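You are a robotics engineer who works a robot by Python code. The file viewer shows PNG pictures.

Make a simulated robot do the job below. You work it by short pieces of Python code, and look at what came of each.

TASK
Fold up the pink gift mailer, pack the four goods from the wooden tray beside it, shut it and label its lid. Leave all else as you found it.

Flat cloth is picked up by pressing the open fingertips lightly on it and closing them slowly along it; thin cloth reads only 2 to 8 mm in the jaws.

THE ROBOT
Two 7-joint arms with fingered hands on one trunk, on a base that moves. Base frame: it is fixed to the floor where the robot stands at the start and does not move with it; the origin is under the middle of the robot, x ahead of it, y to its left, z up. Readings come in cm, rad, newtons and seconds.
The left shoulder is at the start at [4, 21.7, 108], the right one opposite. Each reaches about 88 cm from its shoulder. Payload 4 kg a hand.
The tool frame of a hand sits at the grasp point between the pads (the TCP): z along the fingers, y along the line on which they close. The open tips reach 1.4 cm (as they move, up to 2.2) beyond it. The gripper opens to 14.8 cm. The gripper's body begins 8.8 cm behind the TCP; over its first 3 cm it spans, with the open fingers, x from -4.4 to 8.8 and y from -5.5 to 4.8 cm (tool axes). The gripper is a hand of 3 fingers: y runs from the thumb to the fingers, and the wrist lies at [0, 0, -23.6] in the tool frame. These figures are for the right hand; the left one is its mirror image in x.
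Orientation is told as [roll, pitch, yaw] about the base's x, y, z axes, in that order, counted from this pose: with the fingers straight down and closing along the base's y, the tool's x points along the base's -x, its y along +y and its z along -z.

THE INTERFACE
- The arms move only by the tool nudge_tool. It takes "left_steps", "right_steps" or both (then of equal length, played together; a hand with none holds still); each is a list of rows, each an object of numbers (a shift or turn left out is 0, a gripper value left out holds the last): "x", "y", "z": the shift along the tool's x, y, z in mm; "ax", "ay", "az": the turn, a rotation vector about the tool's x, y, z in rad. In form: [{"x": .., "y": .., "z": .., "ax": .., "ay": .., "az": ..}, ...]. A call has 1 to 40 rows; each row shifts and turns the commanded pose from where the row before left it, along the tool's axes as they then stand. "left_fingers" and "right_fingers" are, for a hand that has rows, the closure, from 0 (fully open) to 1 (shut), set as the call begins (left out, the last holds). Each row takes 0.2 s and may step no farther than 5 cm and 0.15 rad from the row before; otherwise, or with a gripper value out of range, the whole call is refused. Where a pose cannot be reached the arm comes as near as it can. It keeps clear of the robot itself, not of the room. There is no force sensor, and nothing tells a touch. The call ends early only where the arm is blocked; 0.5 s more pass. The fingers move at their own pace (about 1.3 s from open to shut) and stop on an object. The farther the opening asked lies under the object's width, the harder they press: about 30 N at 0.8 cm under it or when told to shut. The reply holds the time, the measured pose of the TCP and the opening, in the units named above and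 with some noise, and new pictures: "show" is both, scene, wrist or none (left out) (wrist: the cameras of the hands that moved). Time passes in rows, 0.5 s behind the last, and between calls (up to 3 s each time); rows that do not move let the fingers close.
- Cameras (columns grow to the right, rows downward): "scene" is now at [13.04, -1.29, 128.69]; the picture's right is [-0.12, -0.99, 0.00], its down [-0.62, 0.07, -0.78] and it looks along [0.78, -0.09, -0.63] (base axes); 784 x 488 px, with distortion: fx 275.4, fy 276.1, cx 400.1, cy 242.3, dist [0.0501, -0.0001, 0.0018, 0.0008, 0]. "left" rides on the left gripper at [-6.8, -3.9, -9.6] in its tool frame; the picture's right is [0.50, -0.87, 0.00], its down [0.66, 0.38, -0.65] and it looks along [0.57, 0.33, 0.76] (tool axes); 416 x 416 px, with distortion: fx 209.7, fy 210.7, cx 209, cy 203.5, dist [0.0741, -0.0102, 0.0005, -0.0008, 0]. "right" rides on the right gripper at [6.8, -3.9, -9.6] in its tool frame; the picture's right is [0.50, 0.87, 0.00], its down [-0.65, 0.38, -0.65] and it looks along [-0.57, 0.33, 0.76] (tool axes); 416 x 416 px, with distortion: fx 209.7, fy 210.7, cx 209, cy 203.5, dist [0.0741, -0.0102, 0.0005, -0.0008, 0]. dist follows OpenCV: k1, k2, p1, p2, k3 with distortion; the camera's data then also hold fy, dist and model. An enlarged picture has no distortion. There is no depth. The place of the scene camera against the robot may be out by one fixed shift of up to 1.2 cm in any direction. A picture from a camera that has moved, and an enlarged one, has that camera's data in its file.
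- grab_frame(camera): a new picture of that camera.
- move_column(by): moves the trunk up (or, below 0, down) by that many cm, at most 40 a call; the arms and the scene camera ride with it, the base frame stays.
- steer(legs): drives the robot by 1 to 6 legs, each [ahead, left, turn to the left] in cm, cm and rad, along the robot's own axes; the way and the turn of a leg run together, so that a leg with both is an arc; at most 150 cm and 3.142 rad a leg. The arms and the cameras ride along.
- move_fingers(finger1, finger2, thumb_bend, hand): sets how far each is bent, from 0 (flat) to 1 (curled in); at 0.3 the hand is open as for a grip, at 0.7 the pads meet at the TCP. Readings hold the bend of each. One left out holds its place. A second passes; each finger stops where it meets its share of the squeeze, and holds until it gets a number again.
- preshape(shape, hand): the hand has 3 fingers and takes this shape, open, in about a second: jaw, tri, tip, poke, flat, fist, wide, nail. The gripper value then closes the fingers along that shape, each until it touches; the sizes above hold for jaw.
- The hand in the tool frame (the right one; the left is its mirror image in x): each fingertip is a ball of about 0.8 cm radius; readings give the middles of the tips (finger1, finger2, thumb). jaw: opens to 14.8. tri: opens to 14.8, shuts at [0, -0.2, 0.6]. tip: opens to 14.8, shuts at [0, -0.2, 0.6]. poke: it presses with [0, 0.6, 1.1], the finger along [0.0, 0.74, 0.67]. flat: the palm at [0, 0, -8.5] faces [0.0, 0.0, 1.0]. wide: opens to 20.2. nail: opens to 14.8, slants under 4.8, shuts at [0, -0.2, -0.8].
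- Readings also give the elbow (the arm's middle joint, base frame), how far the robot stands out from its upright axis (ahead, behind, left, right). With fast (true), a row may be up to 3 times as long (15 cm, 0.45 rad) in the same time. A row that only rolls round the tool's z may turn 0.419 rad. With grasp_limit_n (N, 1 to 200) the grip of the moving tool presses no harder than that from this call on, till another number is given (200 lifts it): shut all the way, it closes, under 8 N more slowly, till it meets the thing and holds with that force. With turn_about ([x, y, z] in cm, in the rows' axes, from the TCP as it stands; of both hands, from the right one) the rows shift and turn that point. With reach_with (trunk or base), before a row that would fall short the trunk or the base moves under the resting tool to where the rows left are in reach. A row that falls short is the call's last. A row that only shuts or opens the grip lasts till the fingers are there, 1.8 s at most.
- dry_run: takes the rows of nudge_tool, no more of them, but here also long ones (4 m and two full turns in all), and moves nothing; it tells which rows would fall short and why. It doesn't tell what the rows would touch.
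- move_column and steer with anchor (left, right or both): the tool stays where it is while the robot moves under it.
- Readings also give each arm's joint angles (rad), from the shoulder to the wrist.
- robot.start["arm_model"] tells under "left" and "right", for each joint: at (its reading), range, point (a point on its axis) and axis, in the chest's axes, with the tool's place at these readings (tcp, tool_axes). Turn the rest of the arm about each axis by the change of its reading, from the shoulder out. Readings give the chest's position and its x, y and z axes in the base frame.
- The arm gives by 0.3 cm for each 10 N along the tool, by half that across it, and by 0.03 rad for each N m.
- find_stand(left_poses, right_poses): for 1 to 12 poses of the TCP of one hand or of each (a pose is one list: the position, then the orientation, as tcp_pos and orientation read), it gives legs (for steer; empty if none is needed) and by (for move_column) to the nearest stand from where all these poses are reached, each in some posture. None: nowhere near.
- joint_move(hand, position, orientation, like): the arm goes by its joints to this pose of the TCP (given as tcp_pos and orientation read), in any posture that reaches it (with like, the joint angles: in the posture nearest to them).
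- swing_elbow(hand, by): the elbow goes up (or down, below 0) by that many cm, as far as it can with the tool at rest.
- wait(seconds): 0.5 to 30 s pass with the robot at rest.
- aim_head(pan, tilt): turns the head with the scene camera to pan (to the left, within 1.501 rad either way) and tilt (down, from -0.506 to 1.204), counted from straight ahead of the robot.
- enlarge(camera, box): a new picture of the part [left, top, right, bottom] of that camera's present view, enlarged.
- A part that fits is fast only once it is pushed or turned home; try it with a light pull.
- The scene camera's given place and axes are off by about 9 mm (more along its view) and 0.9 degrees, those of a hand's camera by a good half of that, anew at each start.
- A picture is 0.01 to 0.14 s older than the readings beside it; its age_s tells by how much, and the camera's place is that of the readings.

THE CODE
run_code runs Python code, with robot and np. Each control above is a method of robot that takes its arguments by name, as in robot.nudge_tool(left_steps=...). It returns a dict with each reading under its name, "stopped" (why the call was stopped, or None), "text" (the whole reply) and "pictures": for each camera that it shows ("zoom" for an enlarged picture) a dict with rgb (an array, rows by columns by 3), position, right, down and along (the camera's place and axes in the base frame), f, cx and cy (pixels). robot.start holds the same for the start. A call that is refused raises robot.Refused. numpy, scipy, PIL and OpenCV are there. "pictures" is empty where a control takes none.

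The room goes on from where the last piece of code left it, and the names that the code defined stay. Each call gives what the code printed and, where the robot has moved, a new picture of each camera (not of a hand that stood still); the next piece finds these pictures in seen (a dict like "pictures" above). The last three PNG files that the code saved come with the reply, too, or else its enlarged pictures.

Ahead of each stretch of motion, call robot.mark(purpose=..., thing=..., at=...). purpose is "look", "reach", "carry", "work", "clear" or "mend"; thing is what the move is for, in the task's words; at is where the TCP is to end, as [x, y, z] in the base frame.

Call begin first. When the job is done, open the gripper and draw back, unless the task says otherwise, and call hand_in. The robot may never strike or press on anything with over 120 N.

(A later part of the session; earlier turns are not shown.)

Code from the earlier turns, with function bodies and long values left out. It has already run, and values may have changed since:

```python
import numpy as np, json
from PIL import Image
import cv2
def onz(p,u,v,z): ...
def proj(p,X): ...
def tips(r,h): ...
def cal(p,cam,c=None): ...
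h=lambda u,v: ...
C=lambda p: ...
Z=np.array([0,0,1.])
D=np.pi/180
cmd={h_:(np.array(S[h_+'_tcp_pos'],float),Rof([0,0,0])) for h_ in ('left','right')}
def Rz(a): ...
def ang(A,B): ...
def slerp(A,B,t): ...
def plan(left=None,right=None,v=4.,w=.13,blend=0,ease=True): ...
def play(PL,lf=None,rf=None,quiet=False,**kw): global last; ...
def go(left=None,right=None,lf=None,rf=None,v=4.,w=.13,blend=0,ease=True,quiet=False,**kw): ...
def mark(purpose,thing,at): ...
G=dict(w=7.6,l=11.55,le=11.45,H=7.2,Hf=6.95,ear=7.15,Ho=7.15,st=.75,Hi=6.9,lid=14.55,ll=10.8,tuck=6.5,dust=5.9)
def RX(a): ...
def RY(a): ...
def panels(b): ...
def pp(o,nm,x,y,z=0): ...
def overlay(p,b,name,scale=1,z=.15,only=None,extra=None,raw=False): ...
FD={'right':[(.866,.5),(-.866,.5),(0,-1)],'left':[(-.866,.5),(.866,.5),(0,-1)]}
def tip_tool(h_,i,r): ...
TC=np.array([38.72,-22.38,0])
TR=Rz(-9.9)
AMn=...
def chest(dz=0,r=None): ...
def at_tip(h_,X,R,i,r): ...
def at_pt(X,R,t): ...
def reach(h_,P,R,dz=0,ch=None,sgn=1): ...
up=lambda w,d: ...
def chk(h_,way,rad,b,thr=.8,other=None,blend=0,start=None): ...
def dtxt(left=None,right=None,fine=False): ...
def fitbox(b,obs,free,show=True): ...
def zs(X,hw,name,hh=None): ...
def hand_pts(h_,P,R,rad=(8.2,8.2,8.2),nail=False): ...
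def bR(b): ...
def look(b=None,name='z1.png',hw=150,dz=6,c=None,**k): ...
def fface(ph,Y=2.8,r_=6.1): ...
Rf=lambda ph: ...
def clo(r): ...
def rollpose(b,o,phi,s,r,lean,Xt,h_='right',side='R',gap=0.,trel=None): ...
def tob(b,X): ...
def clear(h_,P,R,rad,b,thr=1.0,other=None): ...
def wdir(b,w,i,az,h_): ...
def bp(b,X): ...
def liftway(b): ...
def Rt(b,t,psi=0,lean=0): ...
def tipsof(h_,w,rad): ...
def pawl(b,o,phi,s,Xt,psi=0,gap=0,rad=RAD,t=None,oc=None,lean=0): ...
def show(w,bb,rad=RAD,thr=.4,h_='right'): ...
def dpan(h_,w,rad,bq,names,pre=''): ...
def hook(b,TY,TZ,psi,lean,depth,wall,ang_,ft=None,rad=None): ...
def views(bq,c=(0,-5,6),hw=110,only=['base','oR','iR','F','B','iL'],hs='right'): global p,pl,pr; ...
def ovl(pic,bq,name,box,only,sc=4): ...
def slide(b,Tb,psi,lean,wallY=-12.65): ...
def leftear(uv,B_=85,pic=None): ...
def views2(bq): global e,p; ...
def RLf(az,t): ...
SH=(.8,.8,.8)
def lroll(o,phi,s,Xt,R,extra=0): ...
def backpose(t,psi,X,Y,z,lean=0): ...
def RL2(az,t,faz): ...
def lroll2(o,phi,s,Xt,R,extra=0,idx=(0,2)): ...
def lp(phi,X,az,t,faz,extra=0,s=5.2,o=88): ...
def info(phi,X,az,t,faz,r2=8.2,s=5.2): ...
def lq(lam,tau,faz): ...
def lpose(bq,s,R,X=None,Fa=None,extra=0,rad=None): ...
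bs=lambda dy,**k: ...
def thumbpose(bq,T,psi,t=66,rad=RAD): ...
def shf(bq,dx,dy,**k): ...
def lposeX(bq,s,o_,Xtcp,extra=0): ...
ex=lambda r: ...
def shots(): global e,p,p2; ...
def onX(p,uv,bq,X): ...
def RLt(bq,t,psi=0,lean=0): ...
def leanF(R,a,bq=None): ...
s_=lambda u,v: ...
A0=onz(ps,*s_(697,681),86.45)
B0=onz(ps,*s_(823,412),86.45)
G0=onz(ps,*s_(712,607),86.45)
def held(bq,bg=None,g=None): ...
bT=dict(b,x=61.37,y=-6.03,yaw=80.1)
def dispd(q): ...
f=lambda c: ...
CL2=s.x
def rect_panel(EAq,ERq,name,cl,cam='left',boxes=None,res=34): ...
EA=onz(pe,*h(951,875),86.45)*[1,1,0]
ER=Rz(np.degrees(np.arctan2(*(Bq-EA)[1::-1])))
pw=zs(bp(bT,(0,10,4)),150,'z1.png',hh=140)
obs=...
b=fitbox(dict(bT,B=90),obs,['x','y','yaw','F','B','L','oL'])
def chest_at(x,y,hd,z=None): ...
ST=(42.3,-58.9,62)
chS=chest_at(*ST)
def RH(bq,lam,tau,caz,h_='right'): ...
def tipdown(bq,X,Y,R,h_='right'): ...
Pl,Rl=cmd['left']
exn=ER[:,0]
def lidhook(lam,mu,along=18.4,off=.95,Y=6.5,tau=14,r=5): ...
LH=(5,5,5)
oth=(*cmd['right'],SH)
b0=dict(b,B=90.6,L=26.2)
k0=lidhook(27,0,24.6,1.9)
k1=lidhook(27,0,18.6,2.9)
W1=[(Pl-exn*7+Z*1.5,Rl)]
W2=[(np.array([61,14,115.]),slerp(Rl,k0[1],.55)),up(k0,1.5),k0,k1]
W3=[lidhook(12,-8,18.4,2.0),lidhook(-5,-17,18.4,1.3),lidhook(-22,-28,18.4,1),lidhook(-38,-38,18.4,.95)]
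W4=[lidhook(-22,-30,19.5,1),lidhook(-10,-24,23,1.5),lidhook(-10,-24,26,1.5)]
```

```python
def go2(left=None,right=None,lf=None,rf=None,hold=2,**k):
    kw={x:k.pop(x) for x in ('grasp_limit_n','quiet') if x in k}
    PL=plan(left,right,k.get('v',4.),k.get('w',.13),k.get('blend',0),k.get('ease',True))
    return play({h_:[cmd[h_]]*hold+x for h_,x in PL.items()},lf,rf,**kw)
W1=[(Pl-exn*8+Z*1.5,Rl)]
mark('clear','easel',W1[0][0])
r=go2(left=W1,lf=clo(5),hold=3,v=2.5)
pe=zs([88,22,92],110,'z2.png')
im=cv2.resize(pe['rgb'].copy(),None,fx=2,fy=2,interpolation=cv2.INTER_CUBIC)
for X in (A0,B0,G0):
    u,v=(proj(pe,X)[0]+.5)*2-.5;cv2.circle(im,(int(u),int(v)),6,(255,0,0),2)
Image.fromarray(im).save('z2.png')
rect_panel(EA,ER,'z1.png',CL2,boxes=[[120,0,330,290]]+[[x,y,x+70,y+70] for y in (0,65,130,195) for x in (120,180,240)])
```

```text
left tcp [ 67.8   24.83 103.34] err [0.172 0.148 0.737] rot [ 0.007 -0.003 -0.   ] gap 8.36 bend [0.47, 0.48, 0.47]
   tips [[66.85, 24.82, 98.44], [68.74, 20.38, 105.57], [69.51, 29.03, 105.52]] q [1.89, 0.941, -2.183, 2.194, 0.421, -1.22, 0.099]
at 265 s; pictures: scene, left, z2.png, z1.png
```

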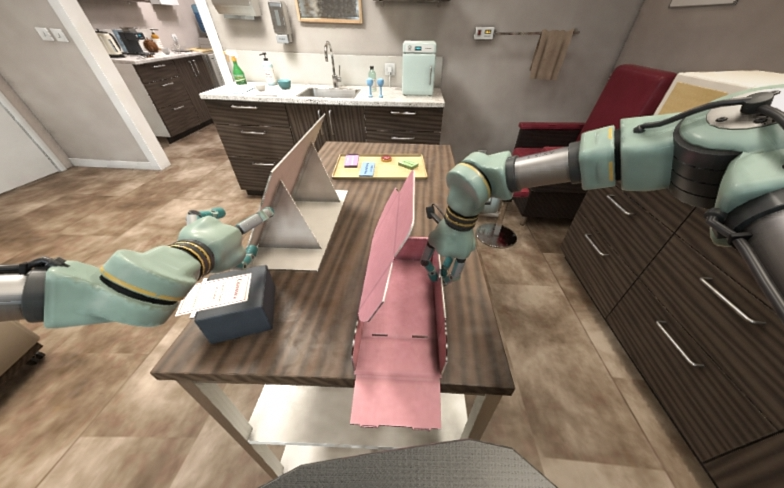

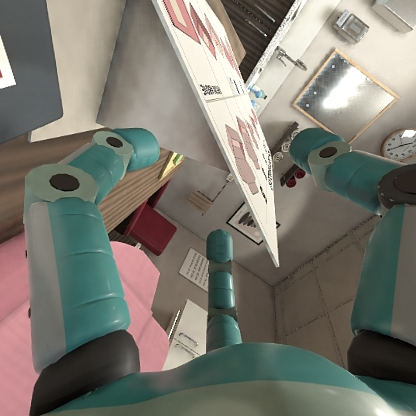

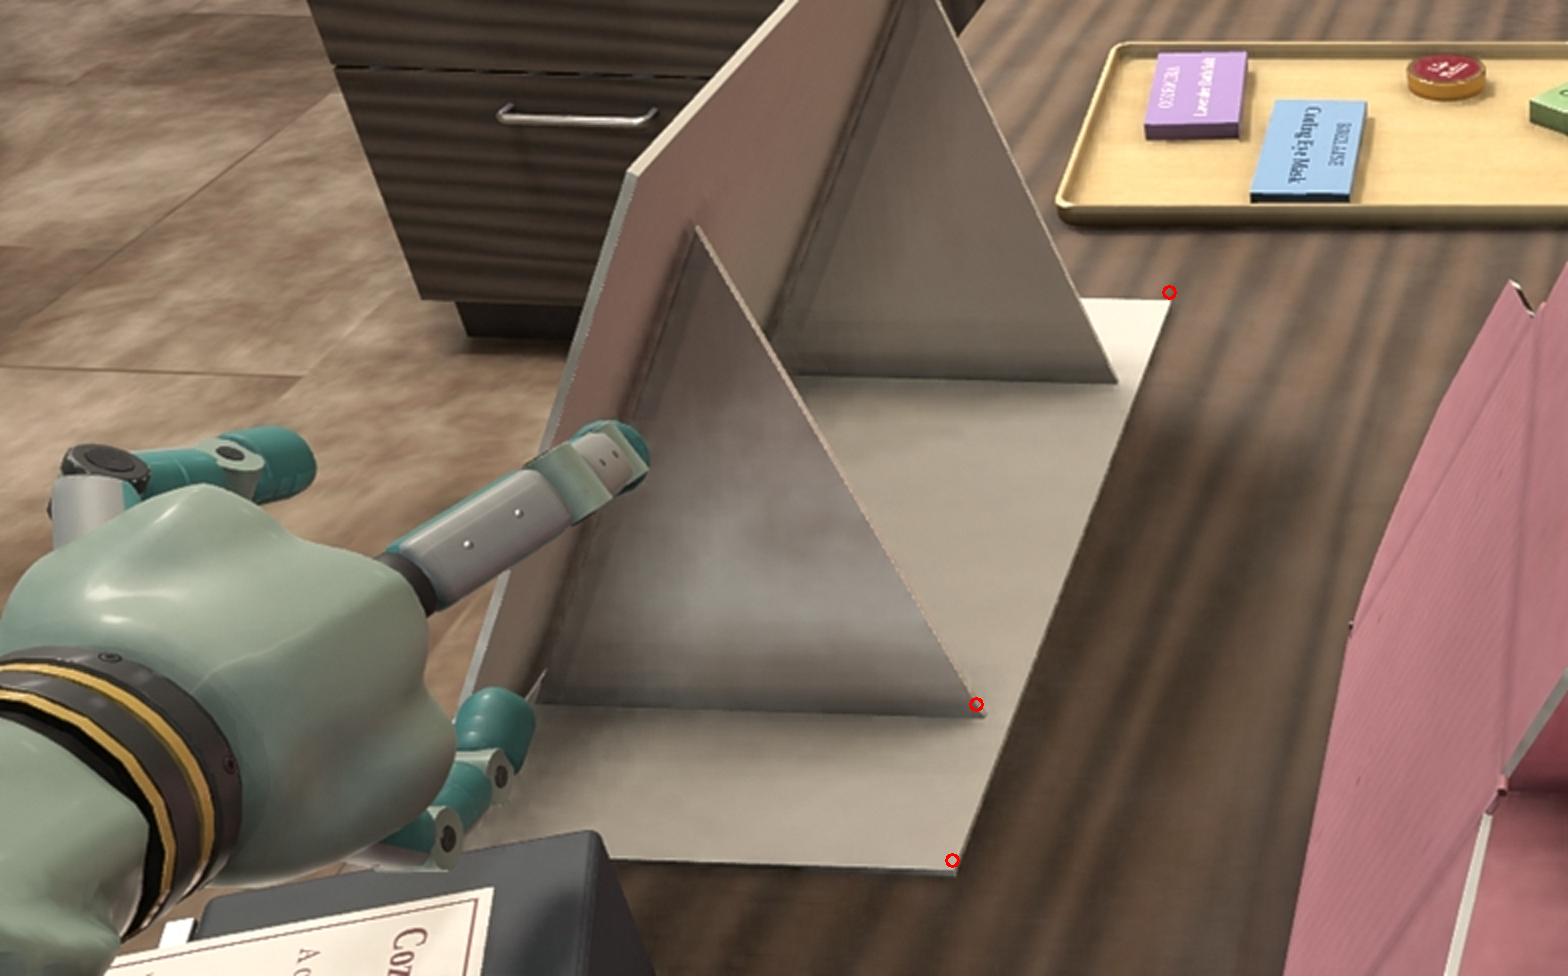

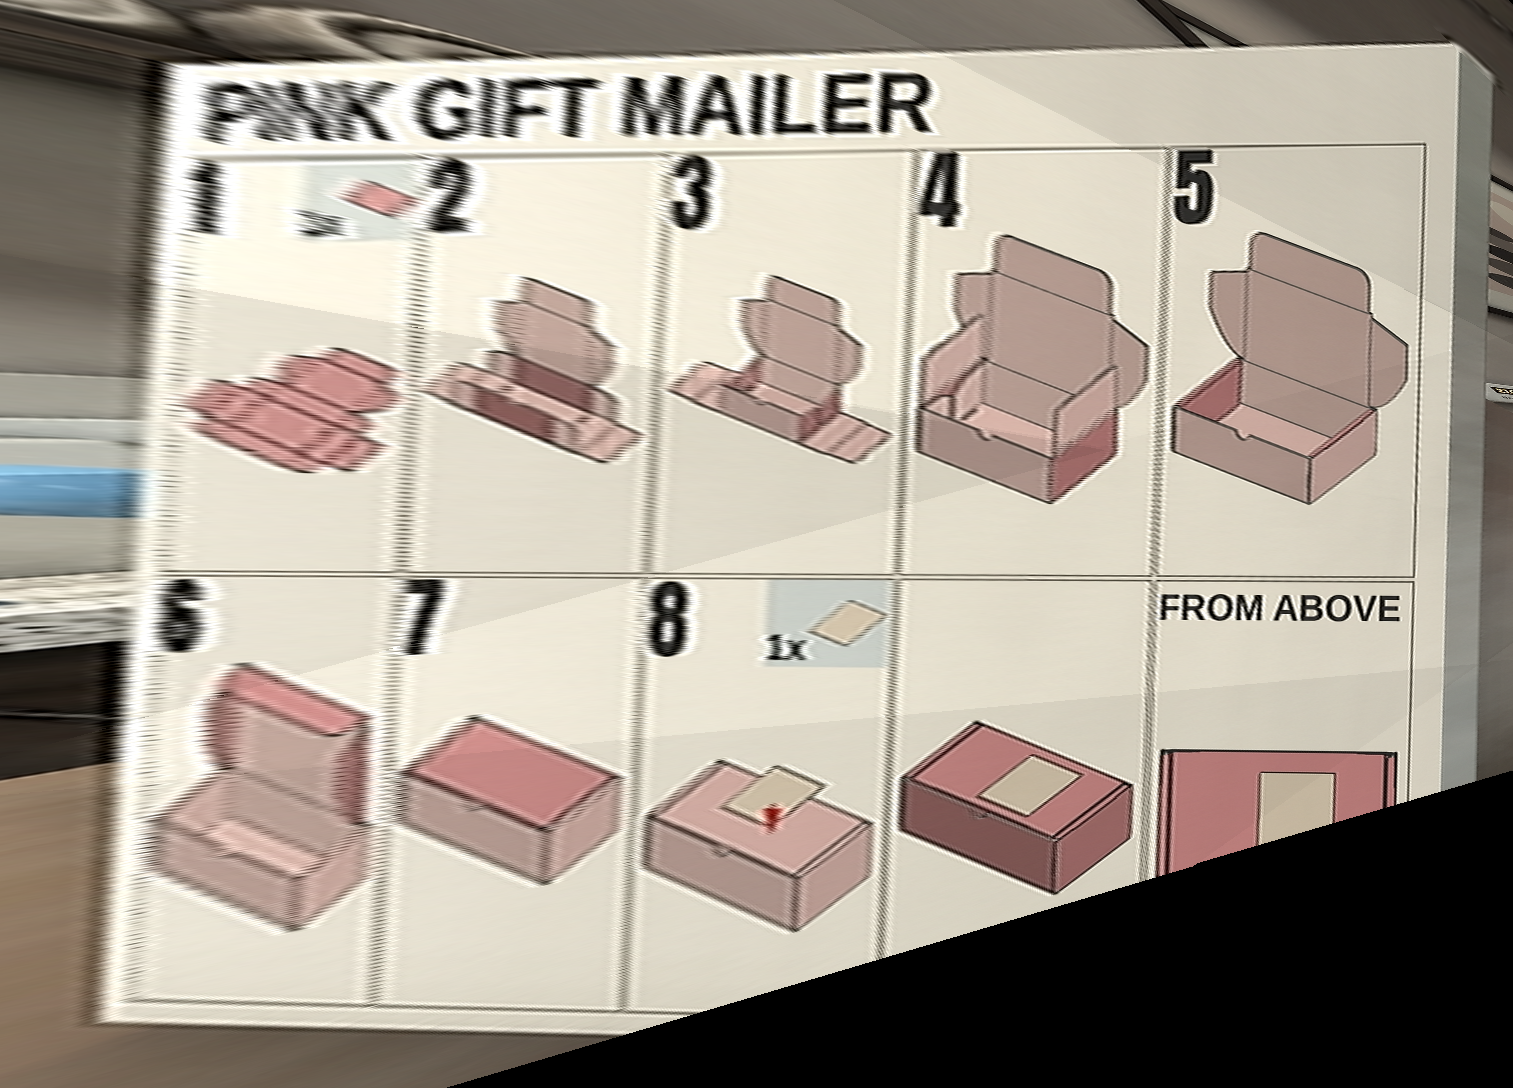

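```python
W2=[(np.array([60,15,114.]),slerp(Rl,k0[1],.5)),(k0[0]+[.5,3,2],slerp(Rl,k0[1],.95)),k0,k1]
print(chk('left',W2,LH,b0,2.5,other=oth,blend=2))
mark('reach','lid of the mailer',k1[0])
r=go(left=W2,v=3.5,w=.13,blend=2)
print([tob(b,x).tolist() for x in tips(r,'left')])
pw=look(b0,'z1.png',170,c=bp(b,(0,4,16)),extra=tips(r,'left'),only=['lid','tuck','base'])
```

```text
{'tuck': ('f1m', 1.16, 42, [55.2, -3.3, 110.3]), 'lid': ('f0t', 2.35, 43, [55.2, -3.0, 109.3]), 'dL': ('f0t', 2.38, 43, [55.2, -3.0, 109.3])}
left tcp [ 55.24  -3.43 109.58] err [ 0.007 -0.416  0.242] rot [ 0.008 -0.004 -0.004] gap 8.36 bend [0.47, 0.48, 0.47]
   tips [[51.65, -0.36, 107.96], [54.56, -8.41, 108.94], [59.93, -1.68, 110.11]] q [2.3, 0.099, -2.016, 1.637, 2.457, -1.368, -1.065]
[[3.66, 10.61, 21.66], [-3.81, 6.44, 22.64], [3.7, 2.23, 23.81]]
at 269 s; pictures: scene, left, z1.png
```

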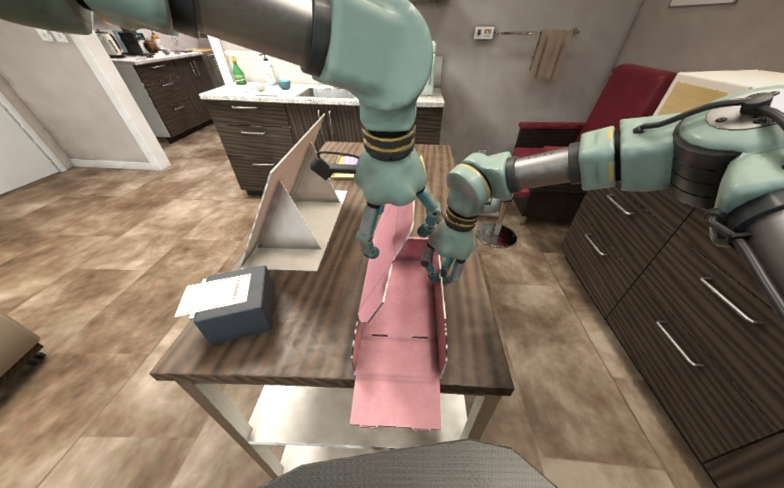

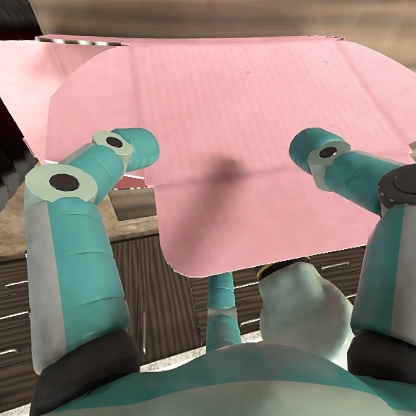

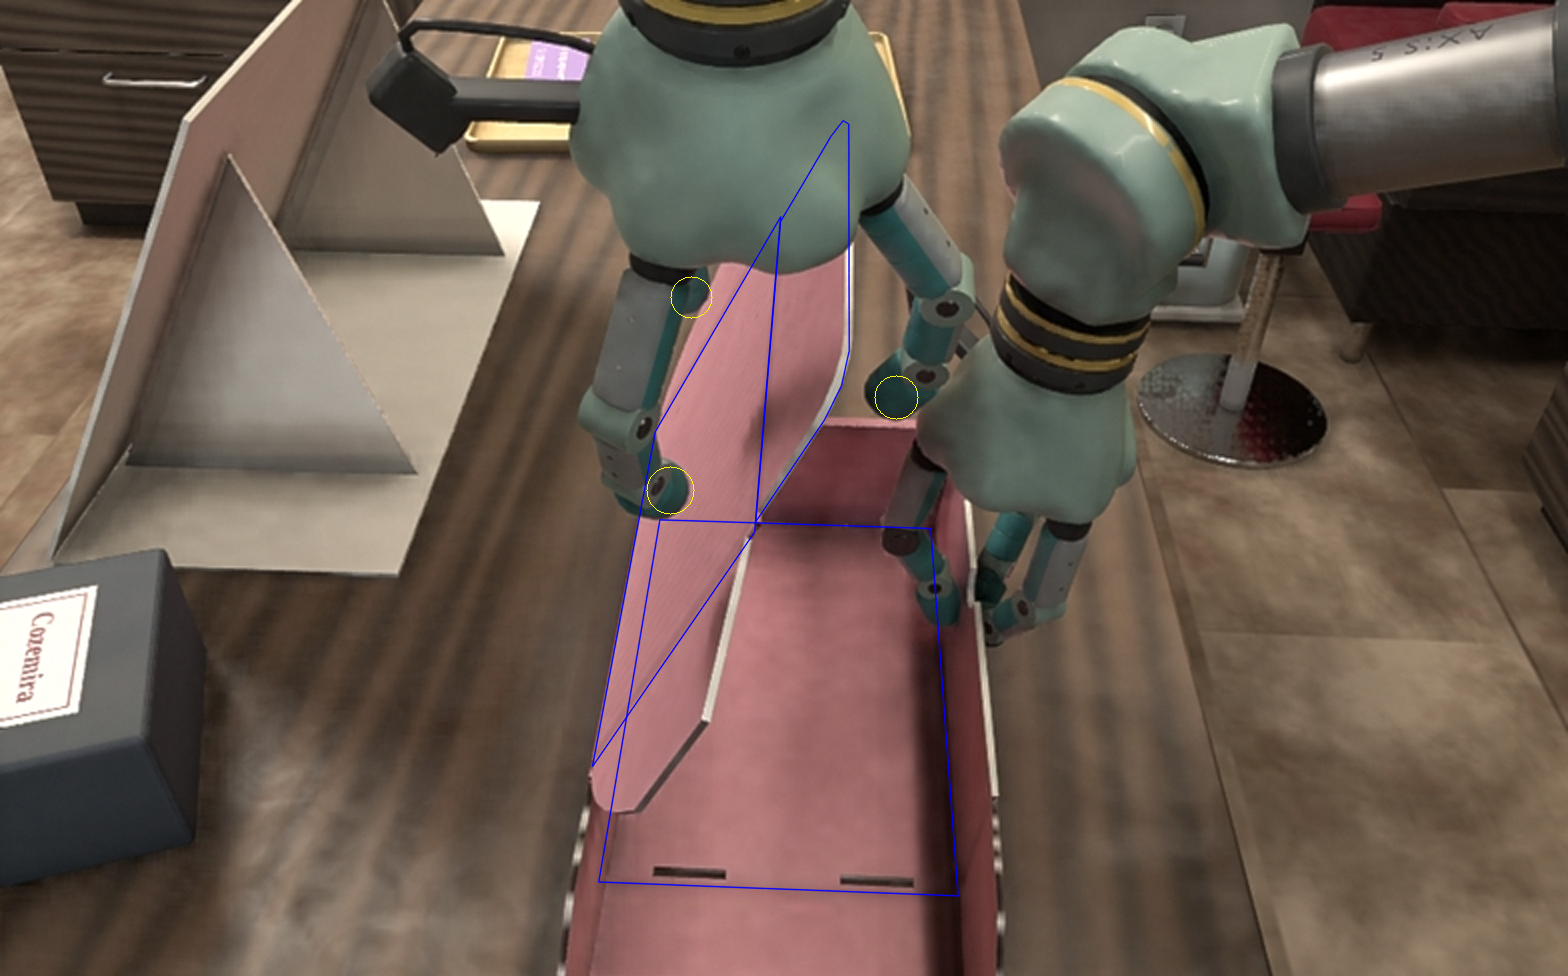

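```python
mark('work','lid of the mailer',W3[-1][0])
r=go(left=W3,v=2.6,w=.1,blend=1)
pw=look(dict(b,B=88,L=-36),'z1.png',190,c=bp(b,(6,4,12)),extra=tips(r,'left'),only=['lid','tuck','base','B','F'])
```

```text
left tcp [ 58.69  17.66 106.2 ] err [0.079 0.043 0.235] rot [ 0.006 -0.004 -0.003] gap 8.42 bend [0.47, 0.47, 0.47]
   tips [[54.85, 19.23, 103.42], [58.12, 13.34, 108.79], [63.34, 19.21, 105.08]] q [1.927, 0.939, -1.806, 1.728, 2.534, -1.201, -1.723]
at 272 s; pictures: scene, left, z1.png
```

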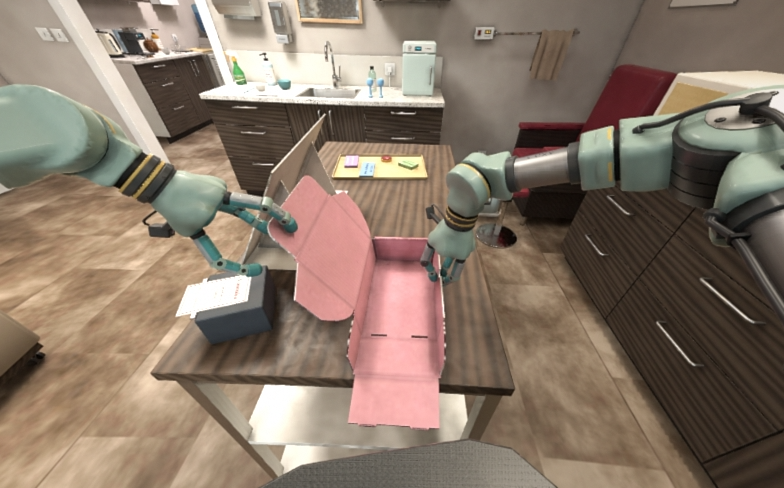

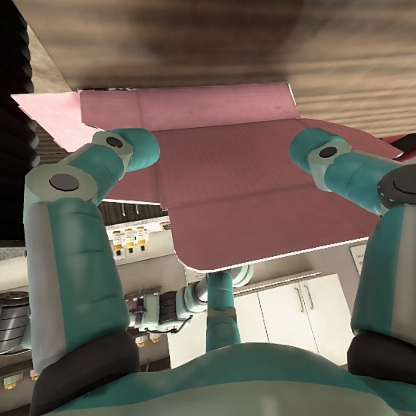

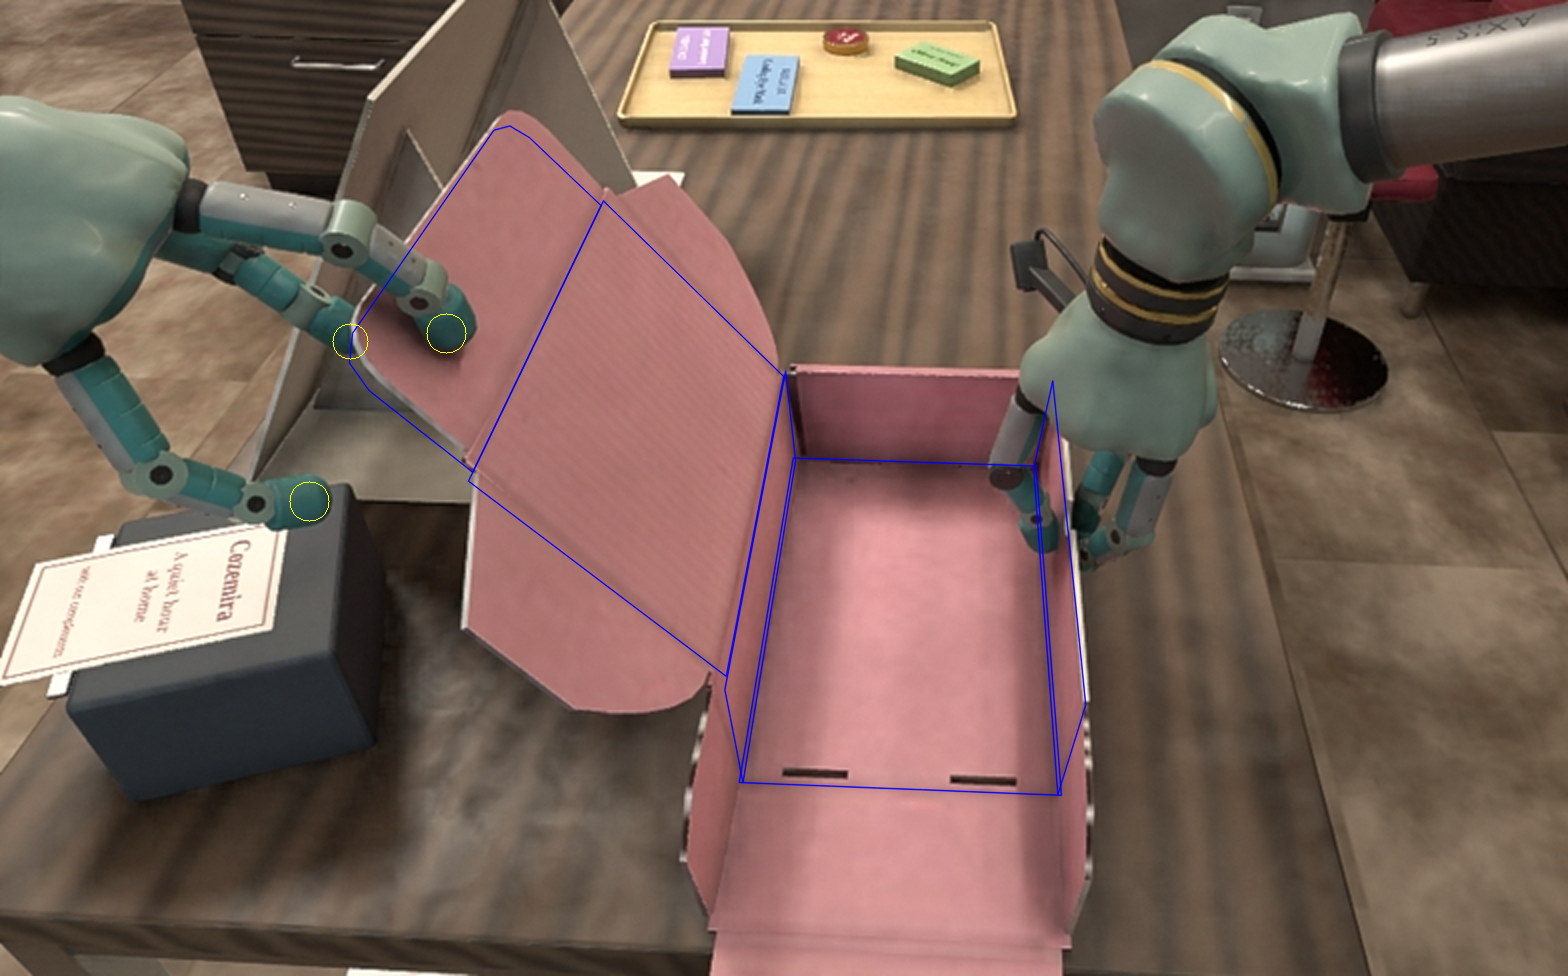

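```python
W4=[lidhook(-22,-30,19,1),lidhook(-10,-24,21,1.2),lidhook(-6,-24,26,1.5,Y=8)]
mark('clear','lid of the mailer',W4[-1][0])
r=go(left=W4,v=2.2,w=.1,blend=1)
pw=look(dict(b,B=86,L=-10),'z1.png',190,c=bp(b,(6,4,12)),extra=tips(r,'left'),only=['lid','tuck','base','B','F'])
```

```text
left tcp [ 55.54   9.23 118.22] err [-0.161  0.102  0.207] rot [ 0.003 -0.003 -0.004] gap 8.42 bend [0.47, 0.47, 0.47]
   tips [[51.8, 11.43, 115.74], [54.89, 4.43, 119.7], [60.23, 10.98, 117.68]] q [2.299, 0.639, -1.878, 1.712, 2.63, -1.384, -1.349]
at 275 s; pictures: scene, left, z1.png
```

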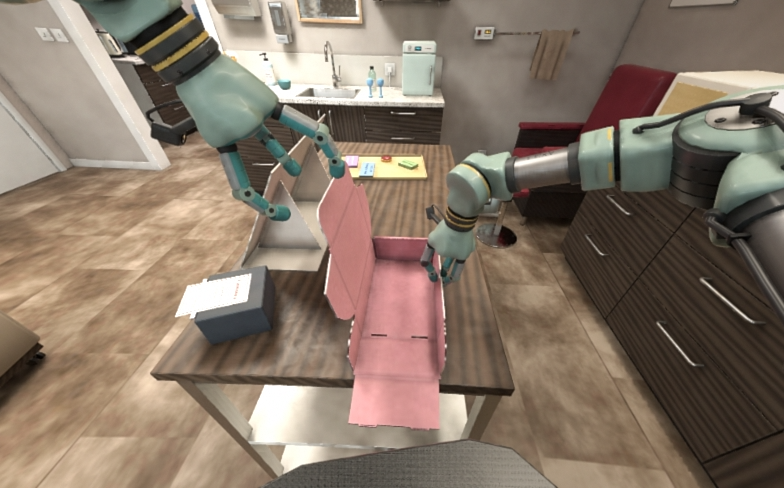

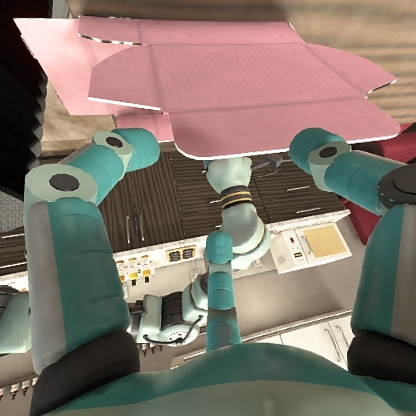

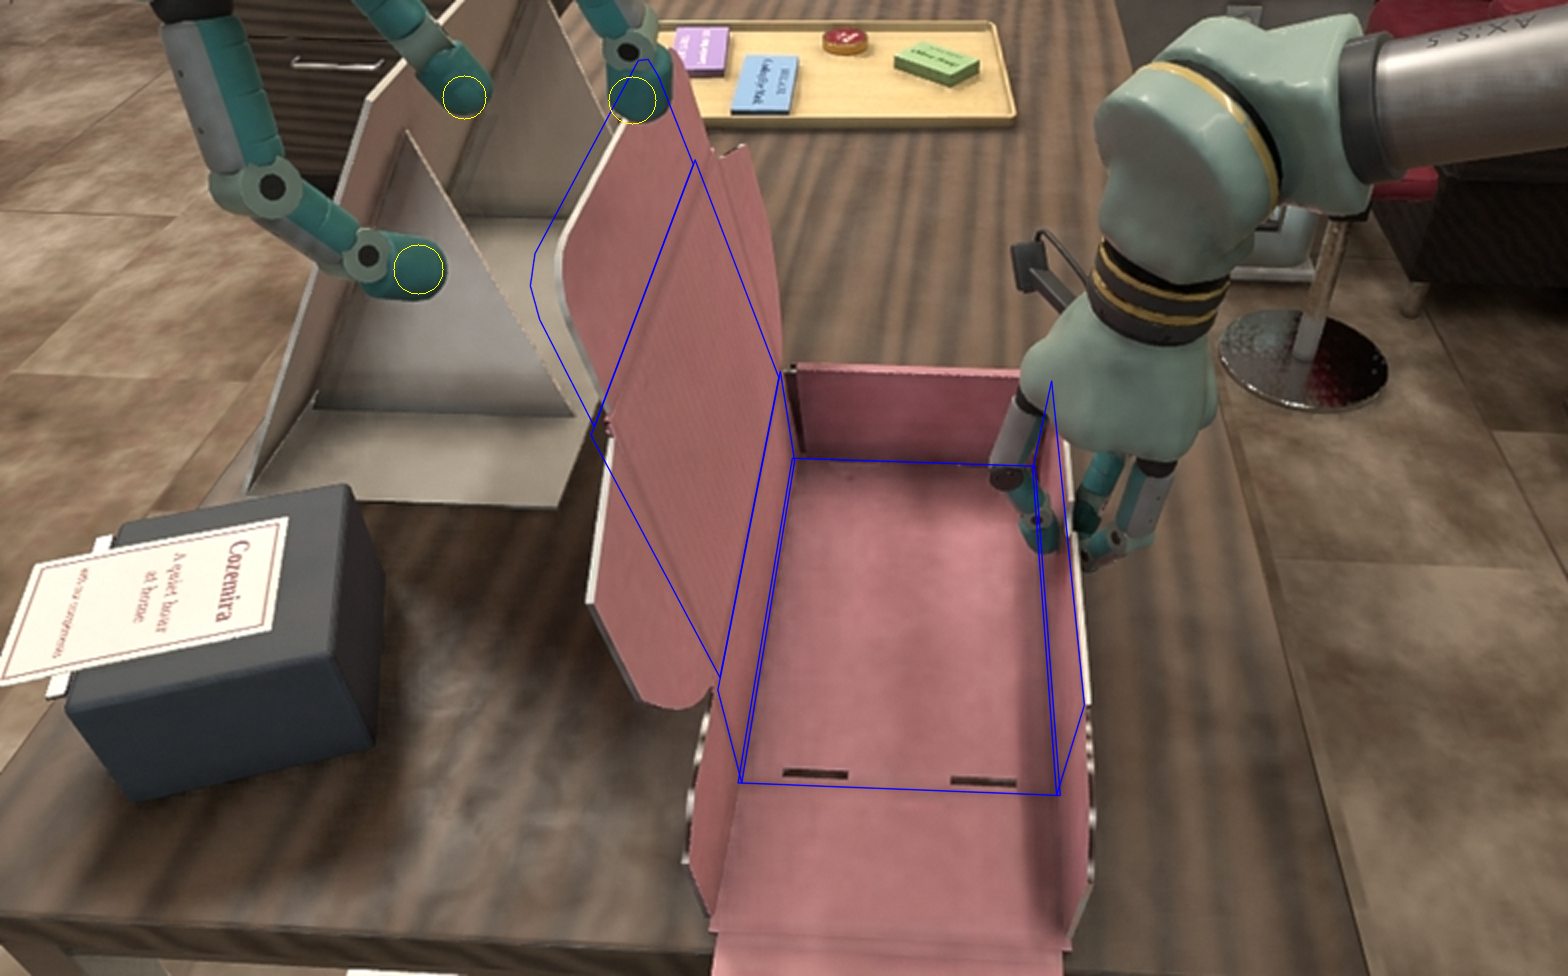

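```python
b=dict(b,B=85,L=-6,F=85.5);BOX=b
route=[(6,.2),(4,-32),(18,-54),(42.3,-58.9)]
ims=[]
for cam in ('right','left','scene'):
    q=cal(robot.grab_frame(camera=cam)['pictures'][cam],cam);im=cv2.resize(np.clip(q['rgb']*1.3,0,255).astype(np.uint8),None,fx=2,fy=2,interpolation=cv2.INTER_CUBIC)
    for c in route[1:]:
        for a in np.arange(0,360,6):
            X=np.array([c[0]+30*np.cos(a*D),c[1]+30*np.sin(a*D),0])
            if (X-q['position'])@q['along']>.45*np.linalg.norm(X-q['position']):
                u,v=(proj(q,X)[0]+.5)*2-.5
                if abs(u)<3000 and abs(v)<3000: cv2.circle(im,(int(u),int(v)),3,(0,255,0),-1)
    ims.append(im)
for i,im in enumerate(ims): Image.fromarray(im).save('z%d.png'%(i+1))
```

```text
at 275 s; pictures: z1.png, z2.png, z3.png
```

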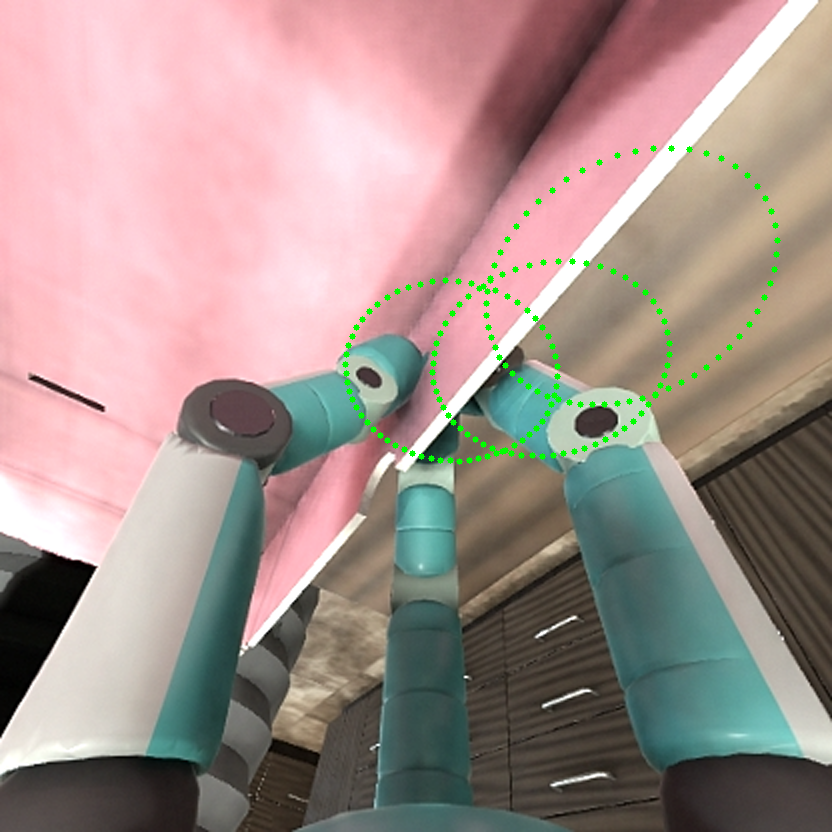

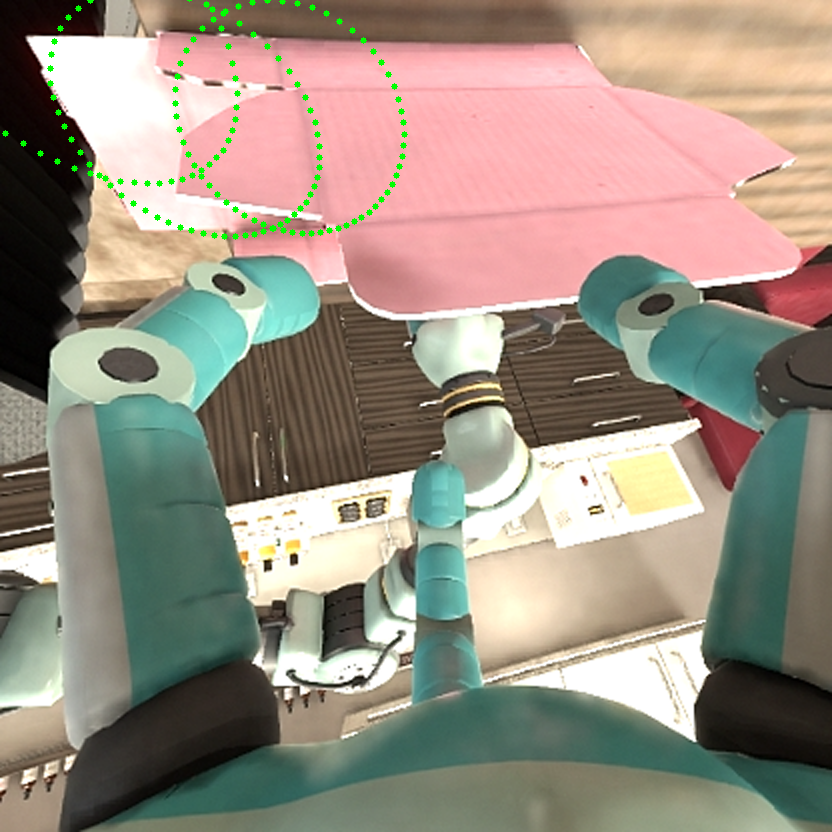

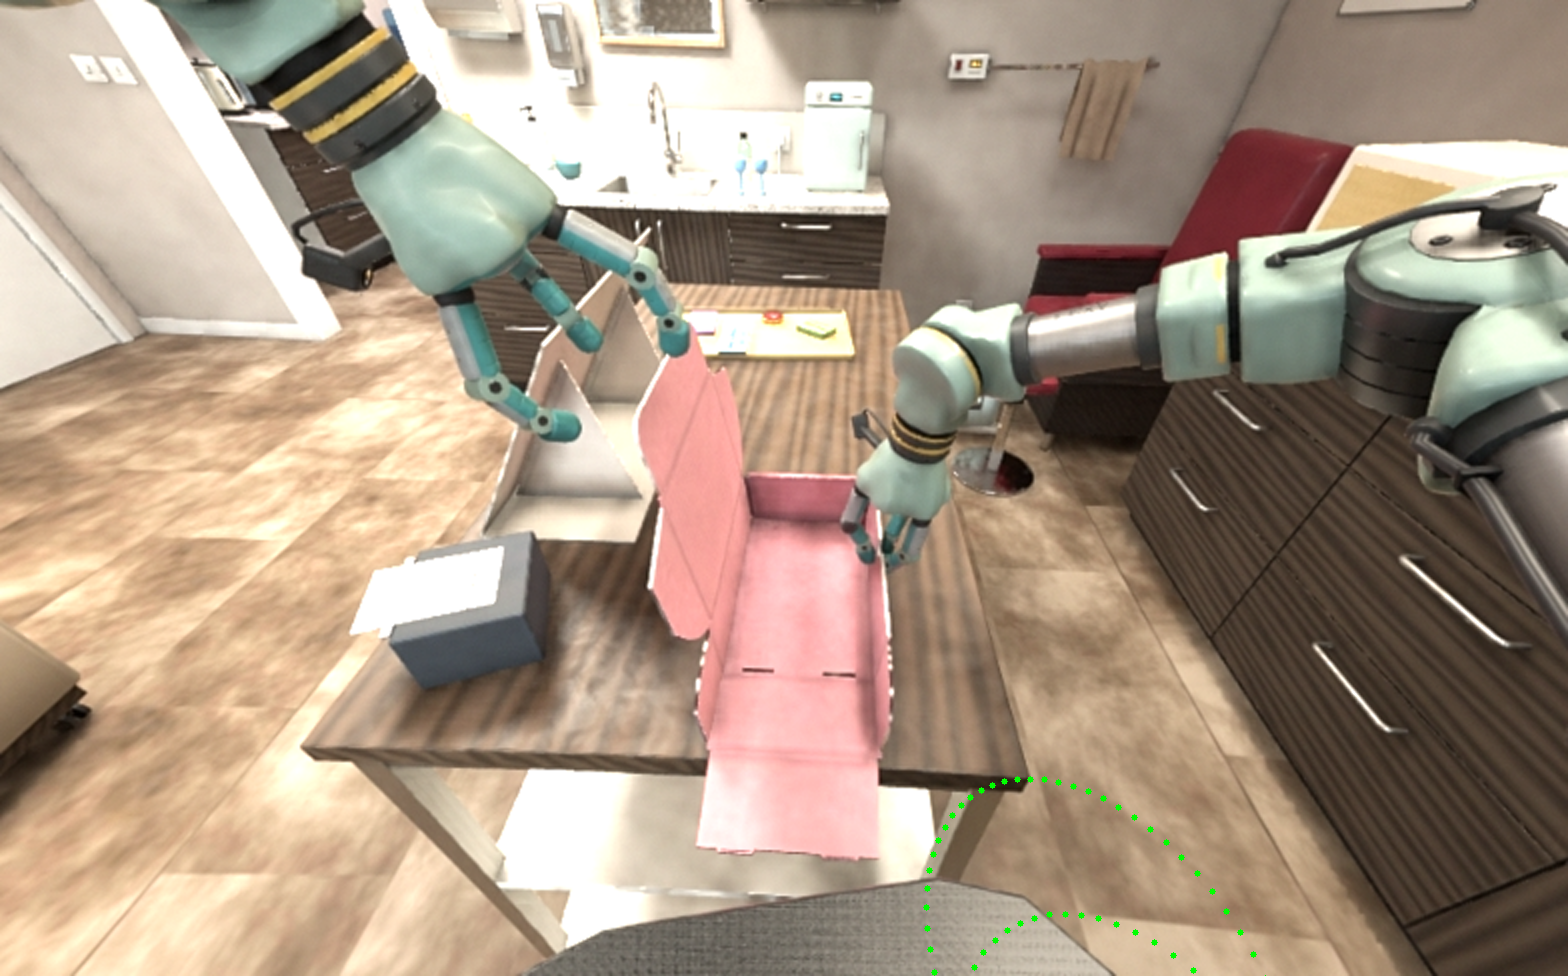

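```python
_hp0=hand_pts
def hand_pts(h_,P,R,rad=(8.2,8.2,8.2),nail=False):
    rad2=[]
    o=[]
    for i,r in enumerate(rad):
        tz=.6
        if isinstance(r,(tuple,list)): r,tz=r
        elif r>8.3: tz=np.interp(r,[8.3,9.6,10.9],[.6,0,-1.2])
        d=np.array(FD[h_][i]);b_=np.array([3.4,-8.9]);t=np.array([r,tz])
        sl=np.interp(r,[-1.5,1,3.5,8.2,11],[55,25,15,-7,-28])*D if not nail else np.interp(tz,[-.8,.3],[62,25])*D
        j=t+2.1*np.array([np.sin(sl),-np.cos(sl)]);L=np.linalg.norm(j-b_);u=(j-b_)/L
        a=min(5.1,(5.1**2-3.7**2+L*L)/(2*L));m=b_+a*u+np.sqrt(max(0,5.1**2-a*a))*np.array([u[1],-u[0]])
        for k,(A,B_,n,rr) in enumerate(((t,t,1,.8),(t*.7+j*.3,j,3,.8),(j,m,5,.85),(m,b_,6,.95))):
            for s in np.linspace(A,B_,n): o.append(('f%d%s'%(i,'tdmp'[k]),[d[0]*s[0],d[1]*s[0],s[1]],rr))
        o.append(('palm',[d[0]*2.9,d[1]*2.9,-10.5],2))
    sx=1 if h_=='right' else -1
    o+=[('palm',[0,0,-12.3],3.7),('wrist',[0,0,-16],3.6),('wrist',[0,0,-20],4.5),('wrist',[0,0,-24],6),('cam',[sx*6.8,-3.9,-10.5],1.6),('cam',[sx*7.7,-4.5,-12],1.6),('cam',[sx*5,-2.9,-11.5],1)]
    return [x[0] for x in o],np.array([x[1] for x in o])@R.T+P,np.array([x[2] for x in o])
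def Rpush(bq,o,phi,s,Xt,R,extra=0):
    bb=dict(bq,oL=o,iL=phi);O=panels(bb);n=-O['iL'][0][:3,2];sy=np.sign(O['iL'][0][:3,1]@bR(bq)[:,0]);X=pp(O,'iL',s,sy*Xt,-.15)
    tp=np.array([R@tip_tool('right',i,.6) for i in range(3)]);d=(tp@n).min();c=R@[0,0,.6]
    return (X+n*(.8-d-extra)-c+n*(c@n),R),bb
bE=dict(b,eFL=92,eBL=92)
for caz in (-45,-30,-15,0,15,150,180,210):
    w=tipdown(b,-1.8,-.3,RH(b,4,20,caz));c=clear('right',*w,SH,b,2);c.pop('base',0);c.pop('table',0)
    w2,bb=Rpush(bE,90,180,3.8,-2.5,RH(b,6,42,caz));c2=clear('right',*w2,SH,bb,1.2);[c2.pop(k,0) for k in ('iL','eFL','eBL','oL')]
    print(caz,c,'|',c2,reach('right',*w2,ch=chS)[:90])
```

```text
-45 {'F': ('f1p', 1.81), 'oR': ('cam', 1.91), 'sR': ('cam', 1.51), 'iR': ('cam', 1.51)} | {'sL': ('f1m', 0.8)} d=55 sw [20, 150] best 90 mg 0.53 q [1.44, 0.13, -1.63, 1.28, -1.42, 1.04, 0.03]
-30 {'F': ('f1p', 1.11)} | {'F': ('f1p', 0.51), 'sL': ('f2m', 1.16)} d=55 sw [20, 150] best 90 mg 0.53 q [1.44, 0.13, -1.63, 1.28, -1.43, 1.04, -0.23]
-15 {'F': ('f1p', 0.67), 'lid': ('cam', 1.55)} | {'F': ('f1p', -0.0), 'sL': ('f2m', 0.79)} d=55 sw [20, 150] best 90 mg 0.53 q [1.44, 0.13, -1.63, 1.28, -1.42, 1.04, -0.49]
0 {'F': ('f1p', 0.52), 'lid': ('cam', 1.47)} | {'F': ('f1p', -0.13), 'sL': ('f2m', 0.53)} d=55 sw [20, 150] best 90 mg 0.53 q [1.44, 0.13, -1.63, 1.28, -1.42, 1.05, -0.75]
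15 {'F': ('f1p', 0.66), 'lid': ('cam', 1.97)} | {'F': ('f1p', 0.04), 'sL': ('f2m', 0.37)} d=55 sw [20, 150] best 90 mg 0.54 q [1.44, 0.13, -1.63, 1.28, -1.42, 1.05, -1.02]
150 {'F': ('f2p', 1.09)} | {'F': ('f2p', 0.49), 'sL': ('f0m', 0.33)} d=55 sw [20, 150] best 120 mg 0.34 q [1.69, 0.06, -2.11, 1.28, -0.69, 0.74, 2.66]
180 {} | {'sL': ('f0m', 0.5)} d=55 sw [20, 150] best 90 mg 0.54 q [1.44, 0.13, -1.63, 1.28, -1.42, 1.05, 2.39]
210 {'F': ('cam', 1.1)} | {'F': ('cam', 0.24), 'sL': ('f1m', 1.16)} d=55 sw [20, 150] best 90 mg 0.53 q [1.44, 0.13, -1.63, 1.28, -1.43, 1.04, 1.87]
at 275 s; pictures: none, as the robot has not moved
```

```python
def pairpose(bq,t,r,X,Y,z,tz=.6,psi=0): return at_pt(bp(bq,(X,Y,z)),RLt(bq,t,psi),np.array([0,0,tz])-np.array([FD['left'][1][0],FD['left'][1][1],0])*r/2)
def pinchpose(bq,o,phi,al,s=5.6,X=0):
    bb=dict(bq,oL=o,iL=phi);O=panels(bb);R=RLt(bq,90-al);sy=np.sign(O['iL'][0][:3,1]@bR(bq)[:,0])
    return at_pt(pp(O,'iL',s,sy*X,0),R,np.array([0,0,.6])+np.array([*FD['left'][1],0])*.3),bb
def lroll3(bq,o,phi,s,t,X=1.,r=6.3):
    bb=dict(bq,oL=o,iL=phi);O=panels(bb);sy=np.sign(O['iL'][0][:3,1]@bR(bq)[:,0])
    return at_tip('left',pp(O,'iL',s,sy*X,-.95),RLt(bq,t),1,r),bb
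keys={'ear0':pairpose(b,58,10.9,0,18.2,2.6,-1.2),'ear1':pairpose(b,58,7.3,0,6.2,3.3),'pin0':pinchpose(b,0,0,15)[0],'pin1':pinchpose(b,12,128,110)[0],'roll0':lroll3(b,8,67,5.7,55)[0],'roll1':lroll3(b,85,100,5.7,41)[0]}
print(np.round(AMn['left'][5],2).tolist())
for k,w in keys.items(): print(k,reach('left',*w,ch=chS),'\n     ',reach('left',*w,ch=chS,sgn=-1))
parkL=(np.array([40,32,108.]),RLt(dict(b,yaw=b['yaw']-62),58));parkR=(np.array([49,-8,104.]),Rz(-62)@RH(b,2,20,-35))
print(reach('left',*parkL),reach('left',*parkL,sgn=-1),reach('right',*parkR),sep='\n')
Pr,Rr=cmd['right'];Bm=bR(b)
wayR=[(Pr+Bm@[-.6,0,1.5],Rr),(Pr+Bm@[-1.2,0,7],Rr),(Pr+Bm@[-1.5,5,12],slerp(Rr,parkR[1],.4)),parkR]
wayL=[(np.array([48,20,117.]),slerp(cmd['left'][1],parkL[1],.4)),parkL]
print(chk('right',wayR,(3.6,)*3,b,2.5,blend=1.5),chk('left',wayL,(5,5,5),b,3,blend=3),dtxt(left=wayL,right=wayR,fine=True))
```

```text
[[-1.15, 2.97], [-0.4, 2.57], [-2.57, 2.57], [0.03, 2.51], [-2.86, 2.86], [-2.86, 2.86], [-3.0, 3.0]]
ear0 d=46 sw [10, 160] best 40 mg 0.77 q [0.51, 0.7, -0.14, 1.74, -2.06, 1.74, 0.75] 
      d=46 sw [0, 160] best 40 mg 0.72 q [0.51, 0.7, -0.14, 1.74, 2.15, -1.74, -1.32]
ear1 d=46 sw [10, 140] best 50 mg 0.77 q [0.71, 0.69, -0.53, 1.74, -1.97, 1.39, 1.04] 
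      d=46 sw [-10, 140] best 30 mg 0.77 q [0.61, 0.48, -0.21, 1.74, 1.94, -1.77, -1.18]
pin0 d=54 sw [10, 140] best 60 mg 1.17 q [0.26, 0.89, -0.16, 1.35, -1.42, 1.59, 0.12] 
      d=54 sw [0, 120] best 20 mg 0.38 q [0.32, 0.52, 0.4, 1.35, 2.48, -2.23, -1.58]
pin1 d=51 sw [90, 140] best 110 mg 0.60 q [1.78, 0.47, -1.96, 1.55, -2.1, 1.99, 1.21] 
      d=51 sw [80, 140] best 110 mg 0.50 q [1.78, 0.47, -1.96, 1.55, 2.36, -1.99, -0.61]
roll0 d=51 sw [20, 180] best 60 mg 0.97 q [0.4, 0.98, -0.23, 1.54, -1.74, 1.61, 0.47] 
      d=51 sw [10, 180] best 40 mg 0.56 q [0.38, 0.77, 0.07, 1.54, 2.3, -1.97, -1.5]
roll1 d=47 sw [30, 140] best 60 mg 0.78 q [0.85, 0.82, -0.71, 1.73, -2.06, 1.57, 1.03] 
      d=47 sw [10, 120] best 40 mg 0.78 q [0.7, 0.62, -0.34, 1.73, 2.0, -1.96, -1.04]
d=38 sw [20, 180] best 30 mg 0.41 q [0.28, 0.94, 0.58, 2.11, -1.85, 2.22, 0.85]
d=38 sw [40, 180] best 60 mg 0.13 q [-0.24, 1.27, 0.7, 2.11, 2.73, -1.63, -1.29]
d=42 sw [50, 140] best 70 mg 0.59 q [1.49, 0.59, -1.11, 1.92, -2.02, 2.05, -0.09]
{'F': ('f1t', 1.52, 0, [61.4, -14.7, 91.8])} {} every row is in reach
at 275 s; pictures: scene
```

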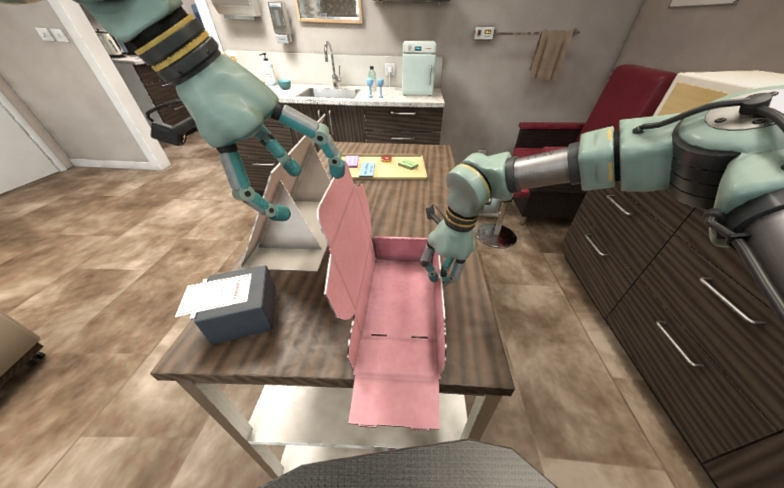

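```python
parkL=(np.array([42,30,105.]),parkL[1]);wayL=[(np.array([48,19,116.]),slerp(cmd['left'][1],parkL[1],.4)),parkL]
t1=dtxt(left=wayL,right=wayR,fine=True);print(t1,chk('left',wayL,(5,5,5),b,3,blend=3))
mark('clear','front wall of the mailer',parkR[0])
r=go2(left=wayL,right=wayR,rf=clo(3.6),hold=2,v=3,w=.13,blend=1.5)
pw=look(b,'z1.png',190,c=bp(b,(0,6,6)))
mark('look','way round the table',parkR[0])
r=robot.aim_head(pan=-1.35,tilt=1.0);last=r
q=C(r['pictures']['scene']);im=cv2.resize(q['rgb'].copy(),None,fx=2,fy=2,interpolation=cv2.INTER_CUBIC)
for c in route[1:]:
    for a in np.arange(0,360,6):
        X=np.array([c[0]+30*np.cos(a*D),c[1]+30*np.sin(a*D),0]);u,v=(proj(q,X)[0]+.5)*2-.5
        if abs(u)<3000 and abs(v)<3000: cv2.circle(im,(int(u),int(v)),3,(0,255,0),-1)
Image.fromarray(im).save('z2.png')
```

```text
every row is in reach {}
left tcp [ 42.01  30.27 105.31] err [0.01 0.27 0.31] rot [ 0.002 -0.005 -0.006] gap 8.42 bend [0.47, 0.47, 0.47]
   tips [[37.67, 29.65, 102.92], [43.0, 27.23, 109.25], [45.86, 32.45, 102.91]] q [2.089, 1.689, -1.955, 2.124, 2.707, -1.216, -1.688]
right tcp [ 48.91  -7.95 104.06] err [-0.09  0.05  0.06] rot [-0.005  0.002  0.002] gap 5.67 bend [0.55, 0.55, 0.54]
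   tips [[49.62, -11.0, 102.24], [45.45, -6.88, 104.09], [51.46, -5.39, 104.13]] q [2.168, 0.59, -2.054, 1.934, -1.237, 1.211, -0.035]
at 281 s; pictures: scene, right, left, z1.png, z2.png
```

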